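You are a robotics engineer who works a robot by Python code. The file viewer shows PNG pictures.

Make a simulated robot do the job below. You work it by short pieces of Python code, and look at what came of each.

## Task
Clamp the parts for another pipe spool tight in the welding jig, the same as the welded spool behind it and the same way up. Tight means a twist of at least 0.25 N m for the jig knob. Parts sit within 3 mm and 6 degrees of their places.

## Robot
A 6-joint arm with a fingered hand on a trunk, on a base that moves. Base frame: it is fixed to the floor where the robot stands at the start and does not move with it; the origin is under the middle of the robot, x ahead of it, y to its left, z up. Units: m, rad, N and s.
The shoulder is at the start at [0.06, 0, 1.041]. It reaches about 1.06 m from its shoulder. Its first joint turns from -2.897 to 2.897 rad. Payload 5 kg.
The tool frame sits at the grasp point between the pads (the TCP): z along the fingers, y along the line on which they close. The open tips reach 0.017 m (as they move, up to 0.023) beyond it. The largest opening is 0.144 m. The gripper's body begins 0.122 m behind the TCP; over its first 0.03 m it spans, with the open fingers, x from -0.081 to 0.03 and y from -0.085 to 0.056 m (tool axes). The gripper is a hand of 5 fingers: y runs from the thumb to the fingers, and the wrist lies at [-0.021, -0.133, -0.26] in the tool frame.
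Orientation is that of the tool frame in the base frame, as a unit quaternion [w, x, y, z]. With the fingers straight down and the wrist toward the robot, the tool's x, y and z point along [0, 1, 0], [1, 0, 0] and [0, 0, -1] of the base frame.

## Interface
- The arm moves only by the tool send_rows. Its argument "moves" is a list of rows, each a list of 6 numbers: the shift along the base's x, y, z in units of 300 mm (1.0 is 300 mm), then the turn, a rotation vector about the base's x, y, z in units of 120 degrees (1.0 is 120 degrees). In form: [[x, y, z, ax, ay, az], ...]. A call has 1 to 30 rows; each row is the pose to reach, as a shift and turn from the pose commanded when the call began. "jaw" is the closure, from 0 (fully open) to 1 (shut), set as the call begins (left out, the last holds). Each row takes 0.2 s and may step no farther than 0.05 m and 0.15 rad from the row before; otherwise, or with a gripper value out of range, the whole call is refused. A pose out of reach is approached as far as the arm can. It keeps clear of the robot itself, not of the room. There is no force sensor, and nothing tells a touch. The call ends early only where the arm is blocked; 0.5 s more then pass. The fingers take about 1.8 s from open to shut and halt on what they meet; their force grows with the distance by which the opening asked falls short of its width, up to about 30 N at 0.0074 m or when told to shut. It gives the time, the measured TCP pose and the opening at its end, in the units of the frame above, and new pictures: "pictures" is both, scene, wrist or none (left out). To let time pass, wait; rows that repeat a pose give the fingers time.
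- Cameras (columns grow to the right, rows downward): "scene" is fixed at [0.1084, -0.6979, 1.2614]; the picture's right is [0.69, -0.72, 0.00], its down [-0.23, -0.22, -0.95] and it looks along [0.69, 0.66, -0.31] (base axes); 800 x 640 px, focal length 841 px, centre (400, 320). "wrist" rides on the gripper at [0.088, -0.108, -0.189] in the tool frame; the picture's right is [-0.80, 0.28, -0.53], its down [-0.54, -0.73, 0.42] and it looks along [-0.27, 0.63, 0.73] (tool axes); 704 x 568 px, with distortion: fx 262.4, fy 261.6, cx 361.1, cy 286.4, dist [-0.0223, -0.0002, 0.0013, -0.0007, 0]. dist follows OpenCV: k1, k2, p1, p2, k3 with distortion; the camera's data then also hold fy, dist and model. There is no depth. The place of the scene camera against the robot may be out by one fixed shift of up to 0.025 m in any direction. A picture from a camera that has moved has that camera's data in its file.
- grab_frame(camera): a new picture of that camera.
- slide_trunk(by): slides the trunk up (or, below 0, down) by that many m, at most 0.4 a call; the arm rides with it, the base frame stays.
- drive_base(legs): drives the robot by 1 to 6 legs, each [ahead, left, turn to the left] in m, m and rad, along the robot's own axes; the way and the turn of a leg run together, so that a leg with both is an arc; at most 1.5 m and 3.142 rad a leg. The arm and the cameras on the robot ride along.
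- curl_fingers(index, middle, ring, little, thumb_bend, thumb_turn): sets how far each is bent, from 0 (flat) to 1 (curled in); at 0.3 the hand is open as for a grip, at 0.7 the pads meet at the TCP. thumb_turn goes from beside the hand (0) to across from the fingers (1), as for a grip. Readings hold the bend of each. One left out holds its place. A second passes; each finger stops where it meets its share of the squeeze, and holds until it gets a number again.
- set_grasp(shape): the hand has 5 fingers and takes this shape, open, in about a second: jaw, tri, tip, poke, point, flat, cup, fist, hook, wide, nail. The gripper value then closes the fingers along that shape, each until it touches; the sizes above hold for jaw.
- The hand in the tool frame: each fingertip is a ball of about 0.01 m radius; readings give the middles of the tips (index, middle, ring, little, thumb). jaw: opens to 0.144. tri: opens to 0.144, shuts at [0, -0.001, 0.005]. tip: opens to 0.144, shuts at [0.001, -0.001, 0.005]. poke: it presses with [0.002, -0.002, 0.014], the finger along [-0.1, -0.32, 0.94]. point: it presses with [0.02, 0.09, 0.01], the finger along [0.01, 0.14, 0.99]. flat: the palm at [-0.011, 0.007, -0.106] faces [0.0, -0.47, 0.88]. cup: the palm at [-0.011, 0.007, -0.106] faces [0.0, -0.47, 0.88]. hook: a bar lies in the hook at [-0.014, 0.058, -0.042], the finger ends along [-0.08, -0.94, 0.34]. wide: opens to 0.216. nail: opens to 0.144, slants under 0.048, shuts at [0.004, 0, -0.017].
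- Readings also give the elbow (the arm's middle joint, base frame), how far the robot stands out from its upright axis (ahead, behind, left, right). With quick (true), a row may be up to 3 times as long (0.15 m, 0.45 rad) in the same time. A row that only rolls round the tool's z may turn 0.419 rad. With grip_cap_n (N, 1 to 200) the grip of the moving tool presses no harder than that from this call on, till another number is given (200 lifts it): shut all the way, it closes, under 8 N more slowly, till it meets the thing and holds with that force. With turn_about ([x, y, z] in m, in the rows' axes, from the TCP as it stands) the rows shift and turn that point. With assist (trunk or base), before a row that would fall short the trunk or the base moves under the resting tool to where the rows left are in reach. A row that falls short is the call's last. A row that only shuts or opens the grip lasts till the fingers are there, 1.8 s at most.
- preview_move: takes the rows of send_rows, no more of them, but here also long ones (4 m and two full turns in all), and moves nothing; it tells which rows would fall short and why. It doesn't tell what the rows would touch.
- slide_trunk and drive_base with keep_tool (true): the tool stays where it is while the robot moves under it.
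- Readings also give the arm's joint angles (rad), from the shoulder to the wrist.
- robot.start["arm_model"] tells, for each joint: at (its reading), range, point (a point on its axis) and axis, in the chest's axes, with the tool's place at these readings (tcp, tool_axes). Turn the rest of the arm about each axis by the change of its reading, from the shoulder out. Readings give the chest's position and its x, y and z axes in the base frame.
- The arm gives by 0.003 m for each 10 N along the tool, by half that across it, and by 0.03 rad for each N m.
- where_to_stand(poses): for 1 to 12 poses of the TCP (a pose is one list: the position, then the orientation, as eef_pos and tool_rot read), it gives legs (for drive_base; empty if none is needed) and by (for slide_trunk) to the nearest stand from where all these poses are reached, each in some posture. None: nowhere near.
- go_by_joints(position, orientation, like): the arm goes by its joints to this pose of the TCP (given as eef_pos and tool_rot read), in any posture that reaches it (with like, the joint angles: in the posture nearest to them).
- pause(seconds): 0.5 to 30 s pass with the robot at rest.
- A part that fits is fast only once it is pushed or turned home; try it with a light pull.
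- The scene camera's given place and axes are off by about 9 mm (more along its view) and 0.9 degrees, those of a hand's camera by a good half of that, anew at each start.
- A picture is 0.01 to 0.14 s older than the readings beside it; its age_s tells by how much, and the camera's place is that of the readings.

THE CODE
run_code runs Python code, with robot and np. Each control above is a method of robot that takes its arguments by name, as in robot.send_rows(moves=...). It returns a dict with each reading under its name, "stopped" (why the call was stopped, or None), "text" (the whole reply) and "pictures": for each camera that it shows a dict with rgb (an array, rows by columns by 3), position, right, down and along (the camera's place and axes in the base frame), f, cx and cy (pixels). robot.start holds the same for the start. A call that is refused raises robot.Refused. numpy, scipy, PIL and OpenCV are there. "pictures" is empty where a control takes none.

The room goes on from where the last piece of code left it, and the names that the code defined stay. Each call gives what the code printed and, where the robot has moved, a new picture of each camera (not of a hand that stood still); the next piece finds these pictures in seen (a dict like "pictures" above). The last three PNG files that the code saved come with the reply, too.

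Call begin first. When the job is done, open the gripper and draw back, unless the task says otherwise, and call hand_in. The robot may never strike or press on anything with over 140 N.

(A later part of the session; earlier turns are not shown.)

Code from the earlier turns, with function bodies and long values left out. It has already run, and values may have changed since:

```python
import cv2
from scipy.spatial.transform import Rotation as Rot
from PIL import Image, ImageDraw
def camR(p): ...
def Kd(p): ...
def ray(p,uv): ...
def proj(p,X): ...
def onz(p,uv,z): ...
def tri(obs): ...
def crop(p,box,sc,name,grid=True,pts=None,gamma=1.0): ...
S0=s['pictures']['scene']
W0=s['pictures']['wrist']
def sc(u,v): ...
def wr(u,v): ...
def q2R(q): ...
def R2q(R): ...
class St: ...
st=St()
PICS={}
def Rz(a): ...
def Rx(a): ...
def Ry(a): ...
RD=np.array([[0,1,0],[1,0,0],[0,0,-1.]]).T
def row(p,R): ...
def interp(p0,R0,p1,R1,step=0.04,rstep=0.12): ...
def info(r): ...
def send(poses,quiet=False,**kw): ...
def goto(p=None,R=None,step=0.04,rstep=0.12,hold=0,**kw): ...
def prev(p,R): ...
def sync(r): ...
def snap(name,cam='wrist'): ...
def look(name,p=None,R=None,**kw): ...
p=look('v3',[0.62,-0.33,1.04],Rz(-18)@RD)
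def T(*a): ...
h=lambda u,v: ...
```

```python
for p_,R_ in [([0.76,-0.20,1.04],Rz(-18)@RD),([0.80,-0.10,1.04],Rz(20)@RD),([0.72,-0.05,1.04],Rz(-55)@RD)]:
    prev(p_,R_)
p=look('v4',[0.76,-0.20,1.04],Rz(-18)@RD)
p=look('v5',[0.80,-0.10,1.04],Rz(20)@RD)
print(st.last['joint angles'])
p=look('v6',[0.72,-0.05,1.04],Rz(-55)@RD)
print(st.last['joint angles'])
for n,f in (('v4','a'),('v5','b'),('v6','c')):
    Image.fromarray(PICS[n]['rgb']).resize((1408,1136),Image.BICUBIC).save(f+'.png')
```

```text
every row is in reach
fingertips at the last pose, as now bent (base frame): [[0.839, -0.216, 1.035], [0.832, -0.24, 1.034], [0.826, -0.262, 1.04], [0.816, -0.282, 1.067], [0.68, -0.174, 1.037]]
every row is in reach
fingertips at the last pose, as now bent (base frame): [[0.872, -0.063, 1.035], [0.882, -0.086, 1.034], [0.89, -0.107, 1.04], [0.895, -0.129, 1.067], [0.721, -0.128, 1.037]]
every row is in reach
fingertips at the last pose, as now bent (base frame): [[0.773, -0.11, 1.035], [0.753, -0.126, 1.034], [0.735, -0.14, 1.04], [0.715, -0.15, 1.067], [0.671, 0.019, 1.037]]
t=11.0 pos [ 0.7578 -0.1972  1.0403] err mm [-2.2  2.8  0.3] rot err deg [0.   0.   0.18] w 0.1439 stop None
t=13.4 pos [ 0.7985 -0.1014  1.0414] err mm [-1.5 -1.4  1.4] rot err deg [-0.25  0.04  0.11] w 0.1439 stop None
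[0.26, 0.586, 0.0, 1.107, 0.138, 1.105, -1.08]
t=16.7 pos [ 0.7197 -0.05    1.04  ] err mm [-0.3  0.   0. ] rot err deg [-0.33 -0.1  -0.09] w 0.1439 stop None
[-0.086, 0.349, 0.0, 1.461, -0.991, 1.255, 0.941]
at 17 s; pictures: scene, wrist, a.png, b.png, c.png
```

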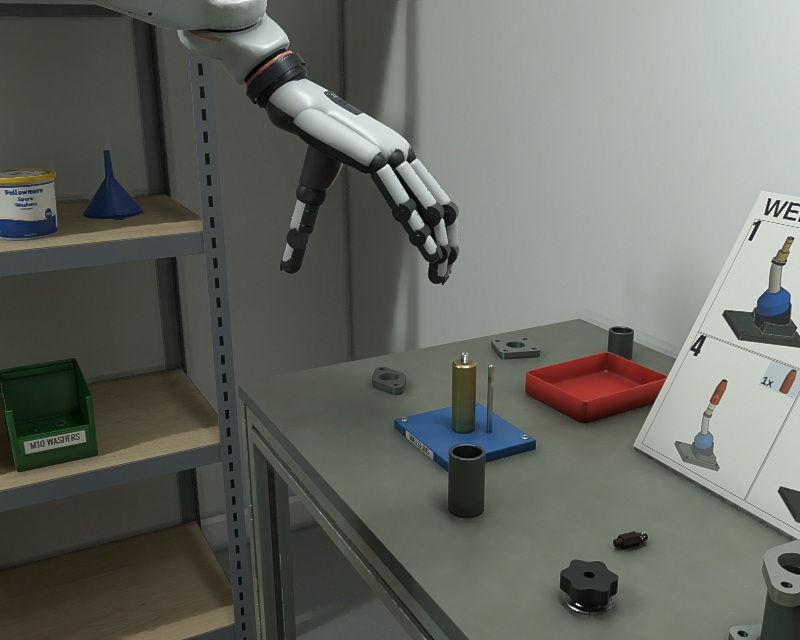

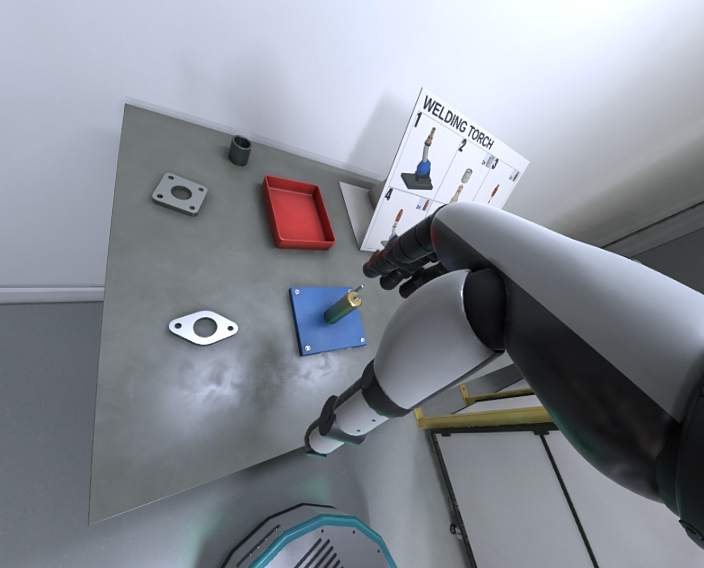

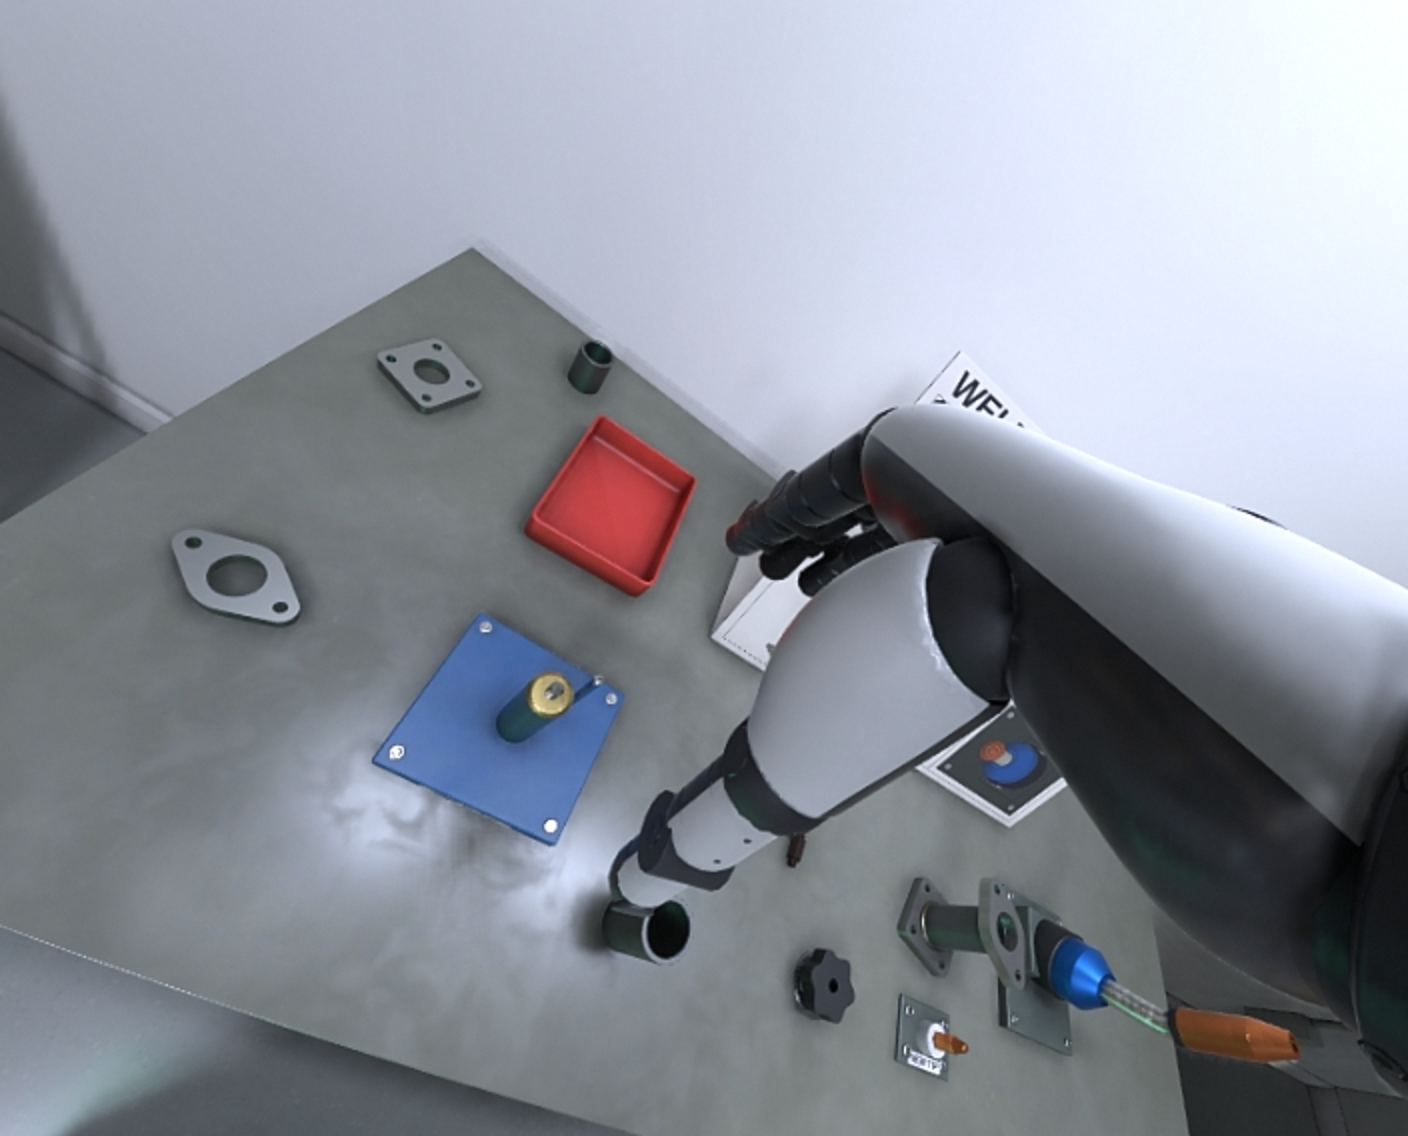

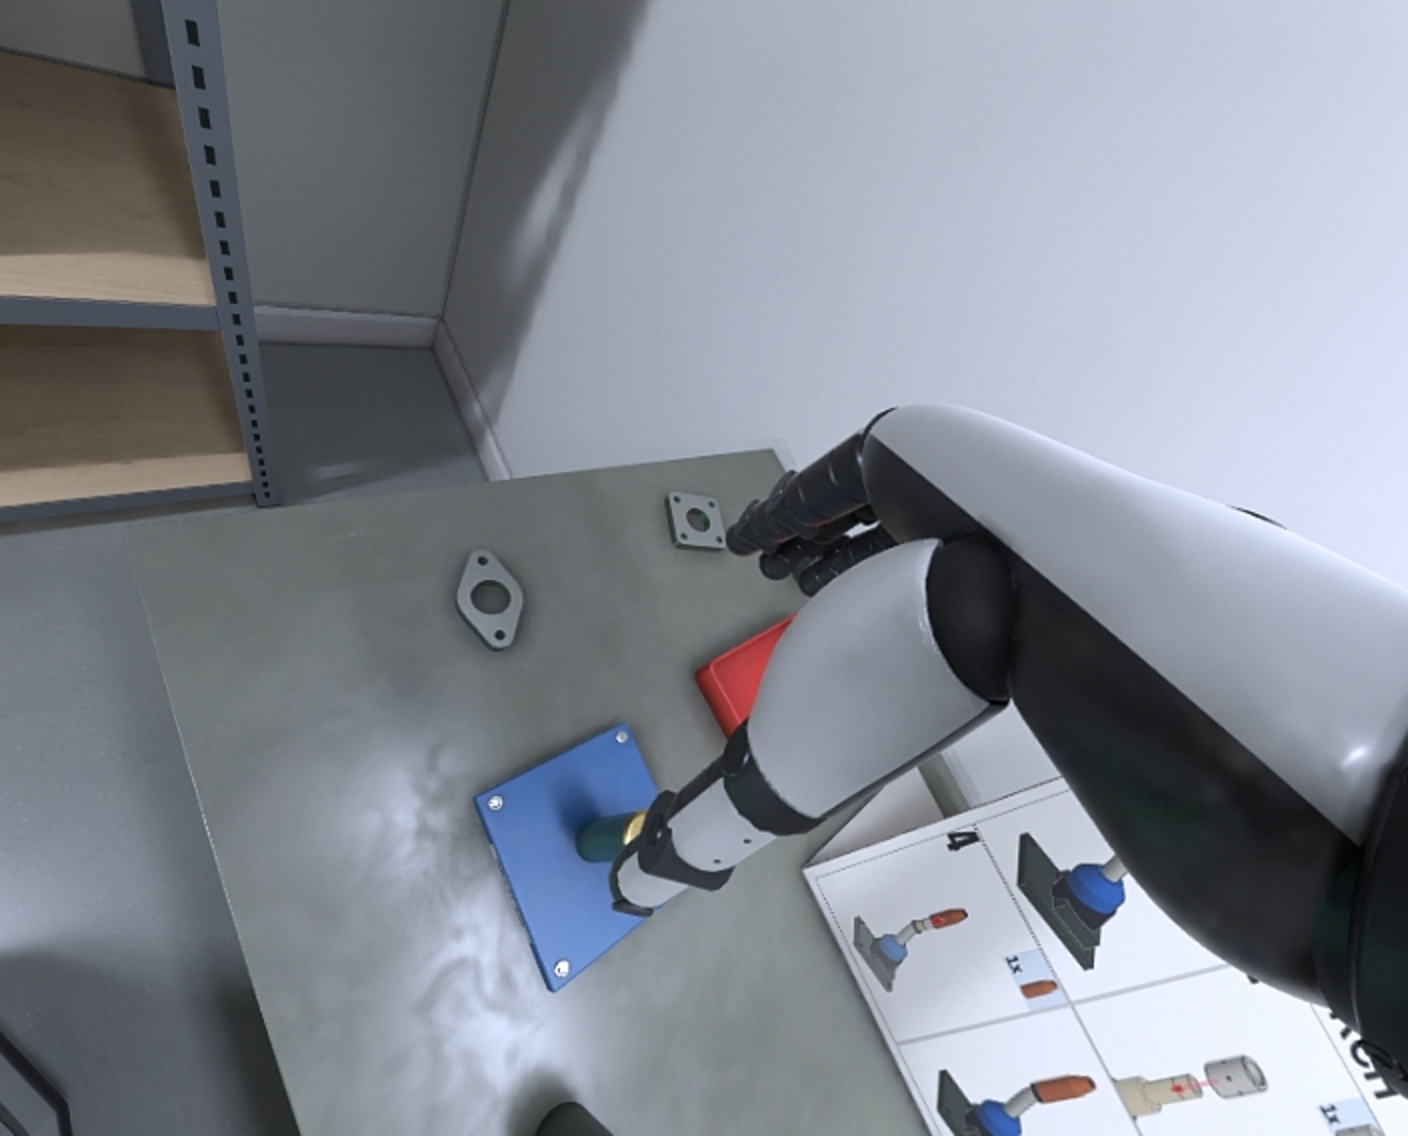

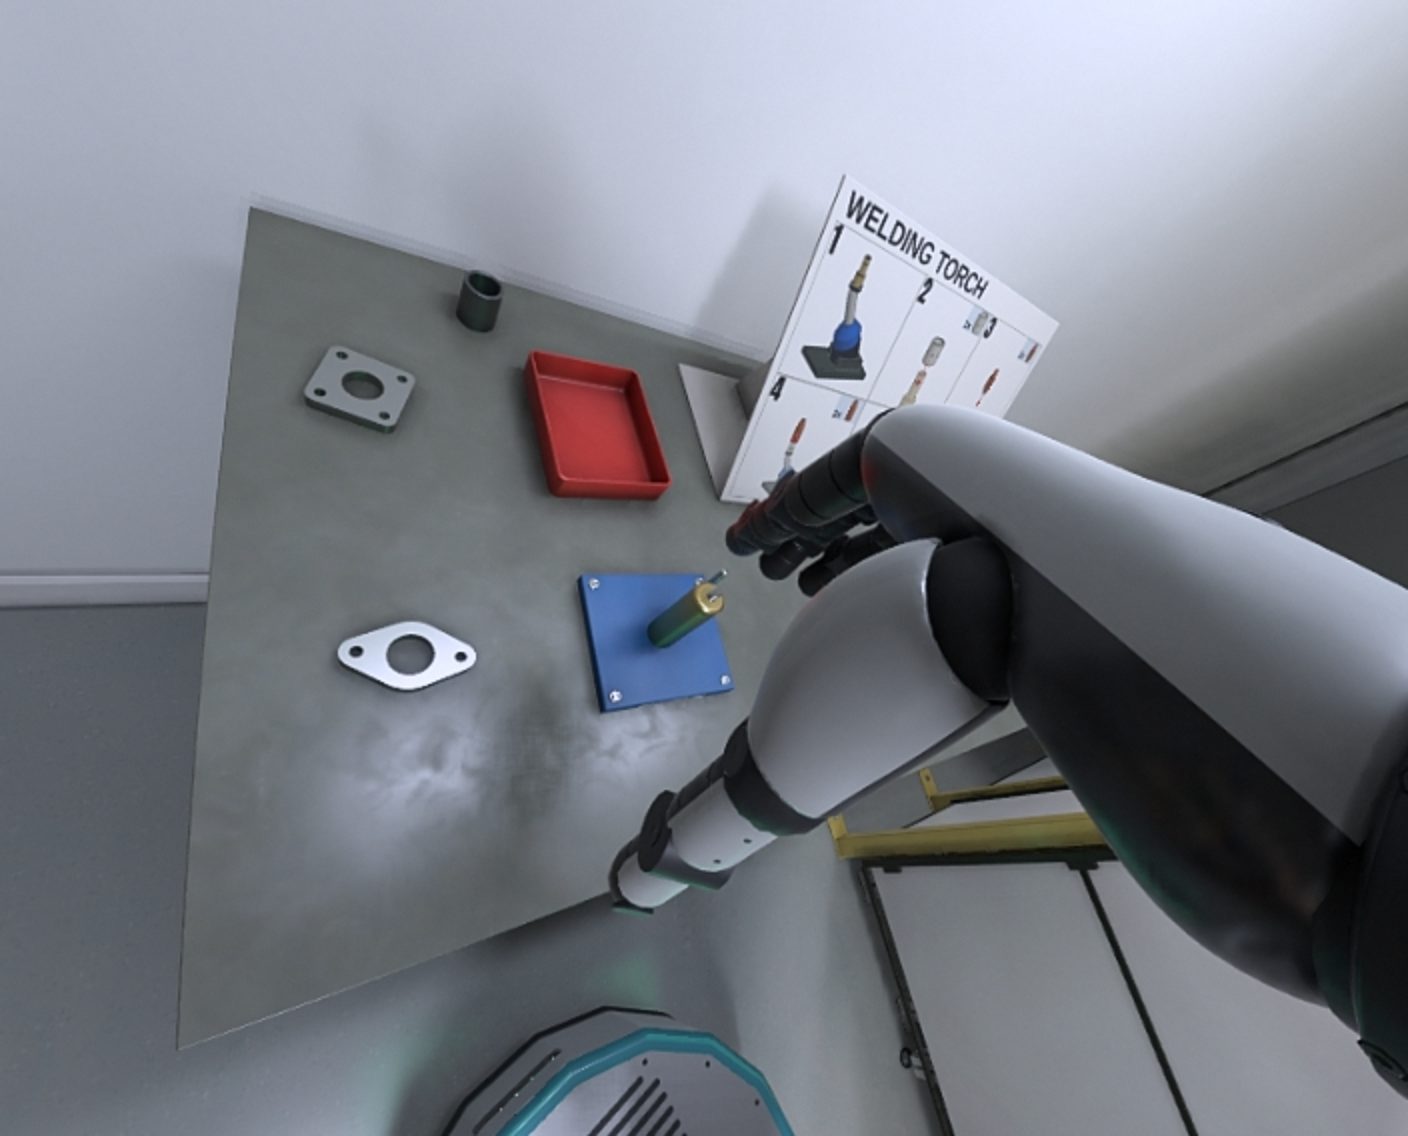

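```python
L=[('v7',[0.74,-0.20,1.03],Rz(-18)@Ry(28)@RD),('v8',[0.74,-0.22,1.03],Rz(-18)@Ry(-20)@RD),('v9',[0.74,-0.20,1.03],Rz(-18)@Rx(-28)@RD),('v10',[0.72,-0.16,1.03],Rz(-18)@Rx(25)@RD)]
for n,p_,R_ in L:
    r=robot.preview_move(moves=[row(p_,R_)]); print(n,r['text'])
    if 'every row is in reach' in r['text']:
        look(n,p_,R_); snap(n+'s','scene'); print(st.last['joint angles'])
def sheet(names,box,sc,fn,cols=2):
    ims=[crop(PICS[n],box,sc,None) for n in names]
    w,h_=ims[0].size; rows=(len(ims)+cols-1)//cols
    S=Image.new('RGB',(w*cols,h_*rows))
    for i,im in enumerate(ims): S.paste(im,((i%cols)*w,(i//cols)*h_))
    S.save(fn)
sheet([n for n,_,_ in L if n in PICS],(0,0,704,568),1,'a.png')
```

```text
v7 every row is in reach
fingertips at the last pose, as now bent (base frame): [[0.808, -0.212, 0.988], [0.8, -0.236, 0.986], [0.797, -0.259, 0.991], [0.799, -0.283, 1.016], [0.668, -0.176, 1.067]]
t=19.4 pos [ 0.7399 -0.1986  1.029 ] err mm [-0.1  1.4 -1. ] rot err deg [ 0.16 -0.17 -0.08] w 0.144 stop None
[0.316, 0.972, 0.0, 0.41, -0.632, 1.951, -0.637]
v8 every row is in reach
fingertips at the last pose, as now bent (base frame): [[0.816, -0.235, 1.053], [0.809, -0.259, 1.053], [0.801, -0.28, 1.059], [0.783, -0.298, 1.083], [0.666, -0.196, 0.999]]
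t=22.3 pos [ 0.7383 -0.2213  1.0305] err mm [-1.7 -1.3  0.5] rot err deg [-0.06 -0.03  0.05] w 0.144 stop None
[0.356, 0.215, 0.0, 1.819, 0.267, 0.133, -0.356]
v9 every row is in reach
fingertips at the last pose, as now bent (base frame): [[0.818, -0.219, 1.022], [0.812, -0.241, 1.032], [0.807, -0.258, 1.048], [0.802, -0.263, 1.083], [0.66, -0.175, 1.028]]
t=24.7 pos [ 0.7383 -0.1976  1.0286] err mm [-1.7  2.4 -1.4] rot err deg [0.17 0.02 0.04] w 0.144 stop None
[0.103, 0.422, 0.0, 1.431, -0.993, 0.948, 0.187]
v10 every row is in reach
fingertips at the last pose, as now bent (base frame): [[0.799, -0.174, 1.029], [0.793, -0.196, 1.018], [0.787, -0.219, 1.014], [0.775, -0.247, 1.029], [0.64, -0.133, 1.027]]
t=27.4 pos [ 0.7203 -0.1602  1.0306] err mm [ 0.3 -0.2  0.6] rot err deg [-0.18  0.16  0.12] w 0.144 stop None
[0.456, 0.323, 0.0, 1.6, 0.49, 0.815, -0.639]
at 27 s; pictures: scene, wrist, a.png
```

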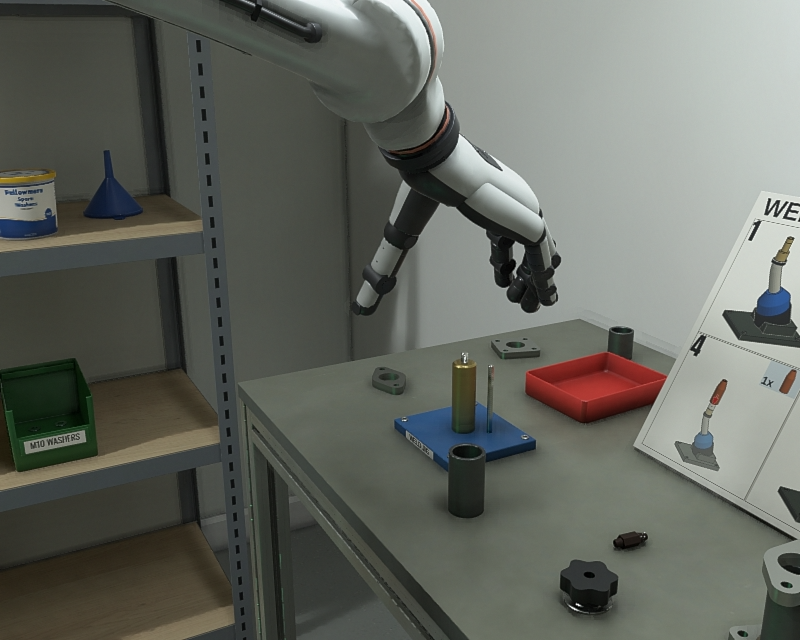

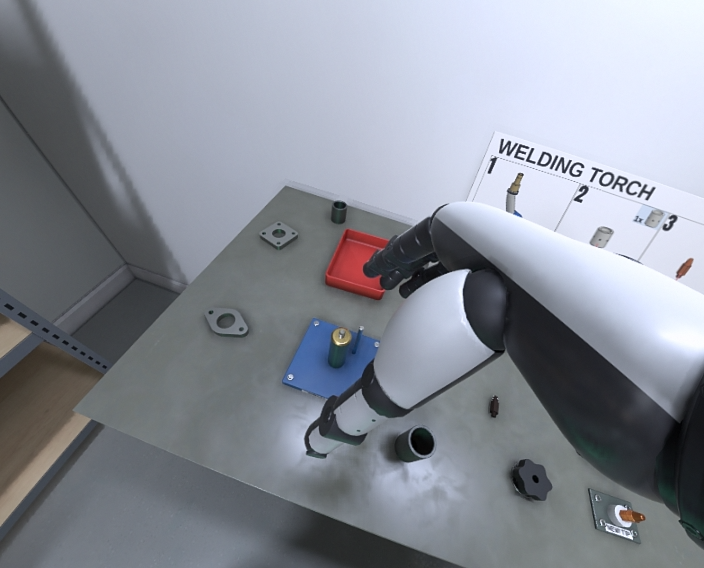

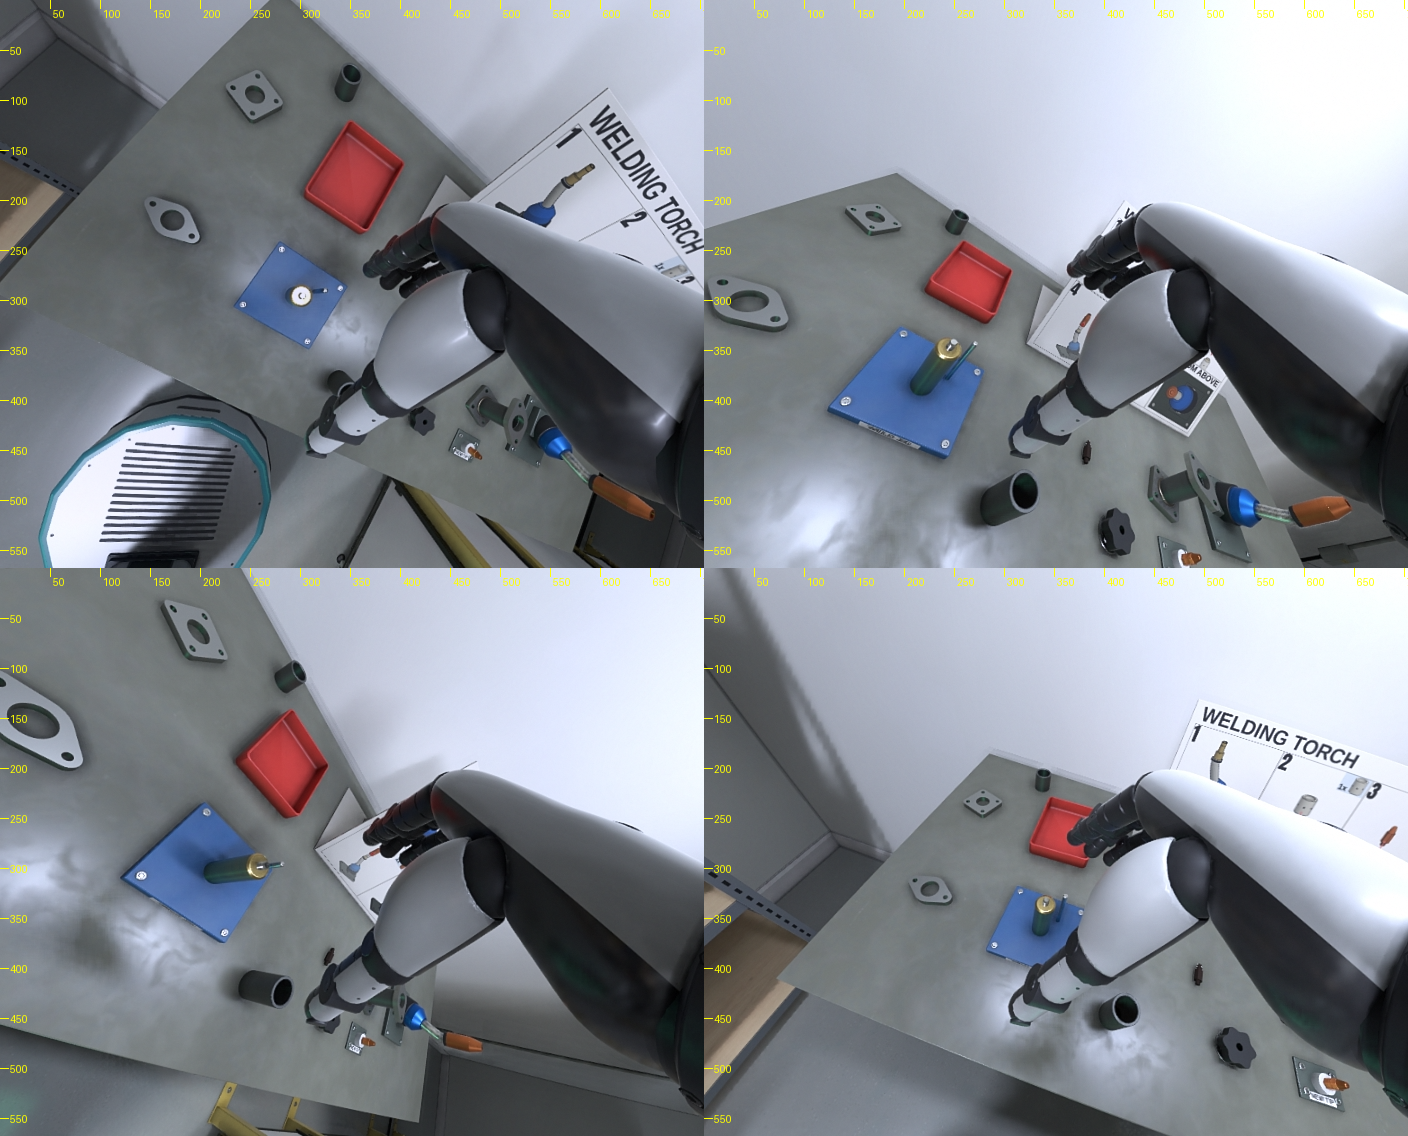

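```python
init={
'bFL':T('v4',h(397,751),'v5',h(495,803),'v6',h(615,695),'v3',h(237,488))[0],
'bFR':T('v4',h(551,825),'v5',h(562,969),'v6',h(725,680),'v3',h(393,578))[0],
'bBL':T('v4',h(486,627),'v5',h(621,737),'v6',h(594,583))[0],
'bBR':T('v4',h(611,699),'v3',h(475,490),'v2',h(241,335))[0],
'oL':T('v4',h(193,542),'v5',h(482,560),'v6',h(356,651))[0],
'oR':T('v4',h(280,607),'v5',h(499,635),'v6',h(461,657))[0],
's1':T('v4',h(391,359),'v6',h(320,392),'v3',h(276,182))[0],
's2':T('v4',h(437,347),'v6',h(342,355),'v3',h(327,180))[0],
's3':T('v4',h(470,383),'v6',h(402,379),'v3',h(359,215))[0],
's4':T('v4',h(427,398),'v6',h(384,415),'v3',h(310,218))[0],
'knob':T('v2',h(462,635),'v3',h(684,765),'v1',(146.5,266),'v4',h(833,985))[0],
'mT1':T('v2',h(692,576),'v1',(267.6,242.6),'v4',h(1000,890))[0],
'mT2':T('v2',h(691,648),'v1',(262.6,275.5),'v4',h(1018,975))[0],
'mB1':T('v2',h(616,637),'v1',(235,275.3),'v4',h(914,930))[0],
}
for k,v in init.items(): print(k,v)
def refine(p,uv,kind,rad):
    rgb=p['rgb'].astype(np.float32)
    if kind=='bolt': g=rgb[...,0]/(rgb[...,2]+10)*100
    else: g=-rgb.mean(2)
    uv=np.array(uv,float)
    sg=max(rad*0.6,0.9)
    G=cv2.GaussianBlur(g,(0,0),sg)-cv2.GaussianBlur(g,(0,0),sg*1.8)
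    u0,v0=np.round(uv).astype(int); w=5
    if u0<12 or v0<12 or u0>g.shape[1]-12 or v0>g.shape[0]-12: return None
    sub=G[v0-w:v0+w+1,u0-w:u0+w+1]; j,i=np.unravel_index(sub.argmax(),sub.shape); u=u0-w+i;v=v0-w+j
    dx=(G[v,u-1]-G[v,u+1])/(2*(G[v,u-1]-2*G[v,u]+G[v,u+1])); dy=(G[v-1,u]-G[v+1,u])/(2*(G[v-1,u]-2*G[v,u]+G[v+1,u]))
    return np.array([u+dx,v+dy])
views=['W0']+['v%d'%i for i in range(1,11)]
OBS={}
S=Image.new('RGB',(len(views)*110,len(init)*110))
for j,(k,X) in enumerate(init.items()):
    for i,n in enumerate(views):
        p=PICS[n]; uv=proj(p,X); d=(X-p['position'])@p['along']
        if d<0.05: continue
        q=refine(p,uv,'bolt' if k[0]=='b' else 'hole',(0.0045 if k[0]=='b' else 0.0035)*p['f']/d)
        if q is None or not np.all(np.isfinite(q)) or np.abs(q-uv).max()>7: continue
        OBS[(k,n)]=q
        c=np.round(q).astype(int)
        im=crop(p,(c[0]-11,c[1]-11,c[0]+11,c[1]+11),5,None,grid=False,pts=[q]); ImageDraw.Draw(im).text((1,1),k+' '+n,fill=(255,255,0))
        S.paste(im,(i*110,j*110))
S.save('a.png')
```

```text
bFL [ 0.741  -0.0872  0.869 ]
bFR [ 0.7096 -0.1832  0.8677]
bBL [ 0.8248 -0.1129  0.876 ]
bBR [ 0.7977 -0.2118  0.8668]
oL [0.833  0.0452 0.8762]
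oR [ 0.8078 -0.0048  0.8752]
s1 [1.0241 0.004  0.8699]
s2 [ 1.057  -0.0199  0.8699]
s3 [ 1.0343 -0.0524  0.8689]
s4 [ 1.0013 -0.0287  0.8693]
knob [ 0.6201 -0.4035  0.8734]
mT1 [ 0.6827 -0.5386  0.9322]
mT2 [ 0.6259 -0.5433  0.9302]
mB1 [ 0.6516 -0.5115  0.8613]
at 27 s; pictures: a.png
```

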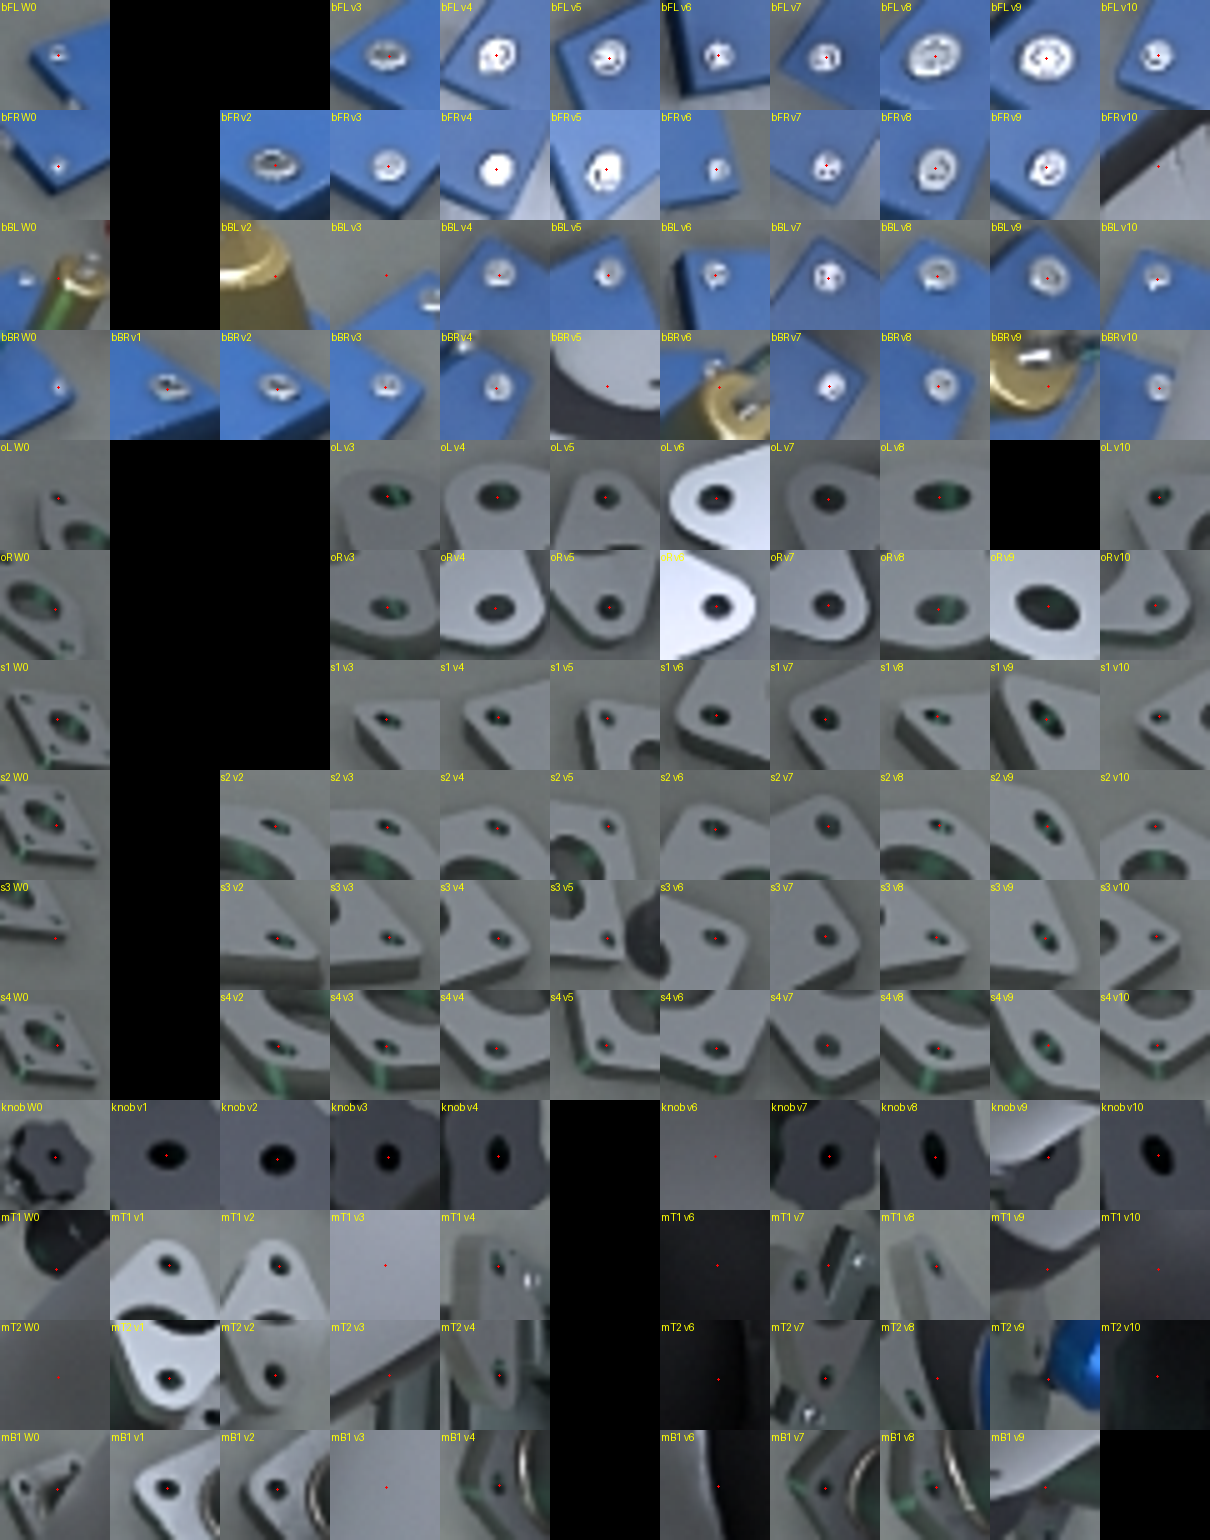

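```python
from scipy.optimize import least_squares
bad=[('bFR','v10'),('bBL','W0'),('bBL','v2'),('bBL','v3'),('bBR','v5'),('bBR','v6'),('bBR','v9'),('oR','W0'),('s1','W0'),('s2','W0'),('s3','W0'),('s4','W0'),('knob','v6'),('knob','v9')]
bad+=[('mT1',n) for n in('W0','v3','v6','v7','v9','v10')]+[('mT2',n) for n in('W0','v3','v6','v8','v9','v10')]+[('mB1',n) for n in('W0','v3','v6','v9')]
for b in bad: OBS.pop(b,None)
for k,uv,kind,rad in [('bFL',sc(192,357),'bolt',3),('bBR',sc(554,410),'bolt',3),('oL',sc(126,206),'hole',2),('oR',sc(168,255),'hole',2),('s1',sc(473,122),'hole',1.5),('s2',sc(554,117),'hole',1.5),('s3',sc(581,146),'hole',1.5),('s4',sc(496,151),'hole',1.5),('knob',sc(748,824),'hole',4),('mT2',sc(1339,853),'hole',4),('mB1',sc(1208,1000),'hole',4)]:
    q=np.array(uv)-1/3; OBS[(k,'S0')]=q
def adj(p,d):
    R=camR(p); q=dict(p); q['position']=p['position']+R@d[:3]; R2=R@Rot.from_rotvec(d[3:6]).as_matrix()
    q['right'],q['down'],q['along']=R2.T; return q
keys=list(init)
def BA(OBS,keys,X0,extra=False):
    def res(x):
        dw=x[:6];ds=x[6:12];X=x[13:].reshape(-1,3); out=[]
        cams={n:adj(PICS[n],ds if n=='S0' else dw) for n in set(n for _,n in OBS)}
        for n in cams:
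            if n!='S0' and extra: cams[n]['f']=cams[n]['f']*(1+x[12]); cams[n]['fy']=cams[n]['fy']*(1+x[12])
        for (k,n),uv in OBS.items(): out.append(proj(cams[n],X[keys.index(k)])-uv)
        return np.r_[np.concatenate(out),dw[:3]/0.03,dw[3:]/0.06,ds[:3]/0.1,ds[3:]/0.1,x[12]]
    x0=np.r_[np.zeros(13),np.concatenate([X0[k] for k in keys])]
    sol=least_squares(res,x0,loss='soft_l1',f_scale=0.5,x_scale=0.01)
    return sol,res(sol.x)
for ex in (True,False):
    sol,rs=BA(OBS,keys,init,ex)
    x=sol.x;print('wrist',x[:3]*1000,np.degrees(x[3:6]),'scene',x[6:9]*1000,np.degrees(x[9:12]),'f',x[12])
    rr=rs[:2*len(OBS)].reshape(-1,2);print('rms',np.sqrt((rr**2).mean()))
    for n in views+['S0']:
        m=[i for i,(k,nn) in enumerate(OBS) if nn==n]; print(n,len(m),rr[m].mean(0).round(2),rr[m].std(0).round(2))
    for k,X in zip(keys,x[13:].reshape(-1,3)): print(k,X)
```

```text
wrist [-0.3499  9.3518 -1.6464] [ 0.0688  0.2626 -0.1585] scene [2.9117 4.3992 7.2703] [ 0.5989 -0.8474 -0.0104] f 0.007471214060864755
rms 0.41557812623805834
W0 5 [0.54 0.07] [0.08 0.27]
v1 5 [-0.27 -0.73] [0.11 0.14]
v2 9 [0.35 0.48] [0.21 0.23]
v3 10 [-0.36 -0.98] [0.19 0.22]
v4 14 [-0.01 -0.01] [0.26 0.2 ]
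v5 9 [-0.08 -0.04] [0.24 0.09]
v6 9 [-0.32  0.03] [0.18 0.17]
v7 13 [-0.05 -0.24] [0.26 0.53]
v8 13 [0.52 0.14] [0.16 0.36]
v9 8 [-0.13  0.37] [0.26 0.25]
v10 10 [-0.07  0.15] [0.17 0.17]
S0 11 [0.01 0.  ] [0.25 0.22]
bFL [ 0.7353 -0.0916  0.8611]
bFR [ 0.7041 -0.1877  0.8615]
bBL [ 0.8219 -0.1197  0.8617]
bBR [ 0.7913 -0.2161  0.8608]
oL [0.8312 0.0433 0.859 ]
oR [ 0.806  -0.0083  0.8584]
s1 [1.0228 0.0022 0.8593]
s2 [ 1.0553 -0.0218  0.8597]
s3 [ 1.031  -0.0547  0.8598]
s4 [ 0.9983 -0.0308  0.8601]
knob [ 0.6132 -0.4084  0.8698]
mT1 [ 0.6769 -0.5432  0.9263]
mT2 [ 0.6179 -0.5481  0.9274]
mB1 [ 0.645  -0.5165  0.8573]
wrist [-0.3341  8.7653  0.4886] [ 0.0239  0.3056 -0.1773] scene [3.2367 4.111  8.2961] [ 0.6047 -0.8614 -0.0482] f 3.6066886432365734e-21
rms 0.4306137687009028
W0 5 [0.77 0.22] [0.18 0.34]
v1 5 [-0.29 -0.74] [0.1  0.18]
v2 9 [0.39 0.51] [0.2  0.23]
v3 10 [-0.29 -0.97] [0.19 0.22]
v4 14 [ 0.   -0.01] [0.28 0.21]
v5 9 [-0.04 -0.01] [0.16 0.1 ]
v6 9 [-0.3  -0.01] [0.13 0.1 ]
v7 13 [-0.15 -0.11] [0.29 0.51]
v8 13 [0.55 0.09] [0.19 0.32]
v9 8 [-0.24  0.37] [0.45 0.36]
v10 10 [-0.07  0.09] [0.15 0.15]
S0 11 [0.01 0.01] [0.26 0.24]
bFL [ 0.7354 -0.0917  0.8617]
bFR [ 0.7043 -0.1878  0.8618]
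bBL [ 0.8221 -0.1198  0.8619]
bBR [ 0.7912 -0.2161  0.8614]
oL [0.8313 0.043  0.8595]
oR [ 0.8061 -0.0084  0.8589]
s1 [1.0226 0.0022 0.8599]
s2 [ 1.0552 -0.0217  0.8603]
s3 [ 1.031  -0.0546  0.8603]
s4 [ 0.9982 -0.0307  0.8606]
knob [ 0.6131 -0.4084  0.8708]
mT1 [ 0.6764 -0.543   0.9274]
mT2 [ 0.6175 -0.548   0.9285]
mB1 [ 0.6445 -0.5164  0.8586]
at 27 s; pictures: none, as the robot has not moved
```

```python
def BA2(OBS,keys,X0,sp=0.0005,sr=0.0015,sig=0.2):
    vs=sorted(set(n for _,n in OBS if n!='S0'))
    def cams_(x):
        c={'S0':adj(PICS['S0'],x[6:12])}
        for i,n in enumerate(vs): c[n]=adj(adj(PICS[n],x[:6]),x[12+6*i:18+6*i])
        return c
    nv=12+6*len(vs)
    byv={n:[(keys.index(k),uv) for (k,m),uv in OBS.items() if m==n] for n in vs+['S0']}
    def res(x):
        X=x[nv:].reshape(-1,3); c=cams_(x); out=[]
        for n,l in byv.items(): out.append((proj(c[n],X[[i for i,_ in l]])-np.array([u for _,u in l])).ravel()/sig)
        pv=x[12:nv].reshape(-1,6)/np.array([sp]*3+[sr]*3)
        return np.r_[np.concatenate(out),x[:3]/0.005,x[3:6]/0.008,x[6:9]/0.02,x[9:12]/0.016,pv.ravel()]
    x0=np.r_[np.zeros(nv),np.concatenate([X0[k] for k in keys])]
    sol=least_squares(res,x0,loss='soft_l1',f_scale=2,x_scale=0.01)
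    x=sol.x; C=np.linalg.inv(sol.jac.T@sol.jac); sd=np.sqrt(np.diag(C))
    print('wrist',x[:3]*1000,np.degrees(x[3:6]),'sd',sd[:3]*1000,np.degrees(sd[3:6]));print('scene',x[6:9]*1000,np.degrees(x[9:12]))
    print('rms px',np.sqrt((res(x)[:2*len(OBS)]**2).mean())*sig)
    for i,n in enumerate(vs): print(n,(x[12+6*i:15+6*i]*1000).round(2),np.degrees(x[15+6*i:18+6*i]).round(2))
    P={k:X for k,X in zip(keys,x[nv:].reshape(-1,3))}
    for k,sdd in zip(keys,sd[nv:].reshape(-1,3)): print(k,P[k],(sdd*1000).round(1))
    return x[:6],x[6:12],cams_(x),P
DW,DS,C,P=BA2(OBS,keys,init)
print(np.linalg.norm(P['oL']-P['oR']),np.linalg.norm(P['s1']-P['s3']),np.linalg.norm(P['s2']-P['s4']),np.linalg.norm(P['mT1']-P['mT2']))
crop(S0,(385,340,545,530),6,'a.png',gamma=0.8)
crop(PICS['v8'],(110,310,350,540),5,'b.png',gamma=0.8)
crop(PICS['v8'],(370,430,560,568),6,'c.png',gamma=0.7)
```

```text
wrist [0.7982 7.2891 0.0365] [-0.1252  0.3252 -0.1281] sd [0.7286 0.824  0.8514] [0.0828 0.0787 0.0704]
scene [0.9847 0.066  6.1501] [ 0.3881 -0.6498  0.0733]
rms px 0.12067363665992813
W0 [ 0.12 -0.07  0.26] [-0.03  0.09 -0.01]
v1 [-0.2  -0.1  -0.04] [ 0.02 -0.03  0.02]
v10 [-0.22 -0.31  0.02] [ 0.01 -0.   -0.02]
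v2 [ 0.42  0.6  -0.05] [-0.1   0.05 -0.04]
v3 [-0.12 -0.55 -0.22] [0.02 0.01 0.02]
v4 [0.24 0.41 0.59] [ 0.05 -0.03  0.03]
v5 [-0.03  0.1  -0.14] [-0.    0.03  0.  ]
v6 [-0.41 -0.31 -0.47] [ 0.06 -0.15 -0.03]
v7 [-0.47 -0.5   0.84] [ 0.01 -0.01  0.04]
v8 [ 0.65  0.12 -0.03] [-0.02  0.05  0.  ]
v9 [ 0.08  0.83 -0.61] [-0.04 -0.02 -0.02]
bFL [ 0.7363 -0.0922  0.8615] [0.8 0.7 0.9]
bFR [ 0.7048 -0.1889  0.8612] [0.8 0.7 0.9]
bBL [ 0.8236 -0.1207  0.8608] [0.8 0.7 1. ]
bBR [ 0.7919 -0.2172  0.8616] [0.8 0.7 0.9]
oL [0.8332 0.0429 0.8589] [0.8 0.7 1. ]
oR [ 0.8075 -0.0087  0.8585] [0.8 0.7 1. ]
s1 [1.0256 0.0016 0.8587] [1.  0.8 1.2]
s2 [ 1.0589 -0.0224  0.8584] [1.1 0.8 1.2]
s3 [ 1.0342 -0.0555  0.8589] [1.  0.8 1.1]
s4 [ 1.0014 -0.0314  0.8589] [1.  0.7 1.1]
knob [ 0.6129 -0.4092  0.8717] [0.8 0.7 0.9]
mT1 [ 0.6755 -0.5437  0.9291] [0.9 0.8 1. ]
mT2 [ 0.6177 -0.5488  0.9292] [0.9 0.8 1. ]
mB1 [ 0.6441 -0.5175  0.8593] [0.9 0.8 1. ]
0.057679951195504335 0.05774355402447889 0.05825013565017203 0.05804048788866017
at 27 s; pictures: a.png, b.png, c.png
```

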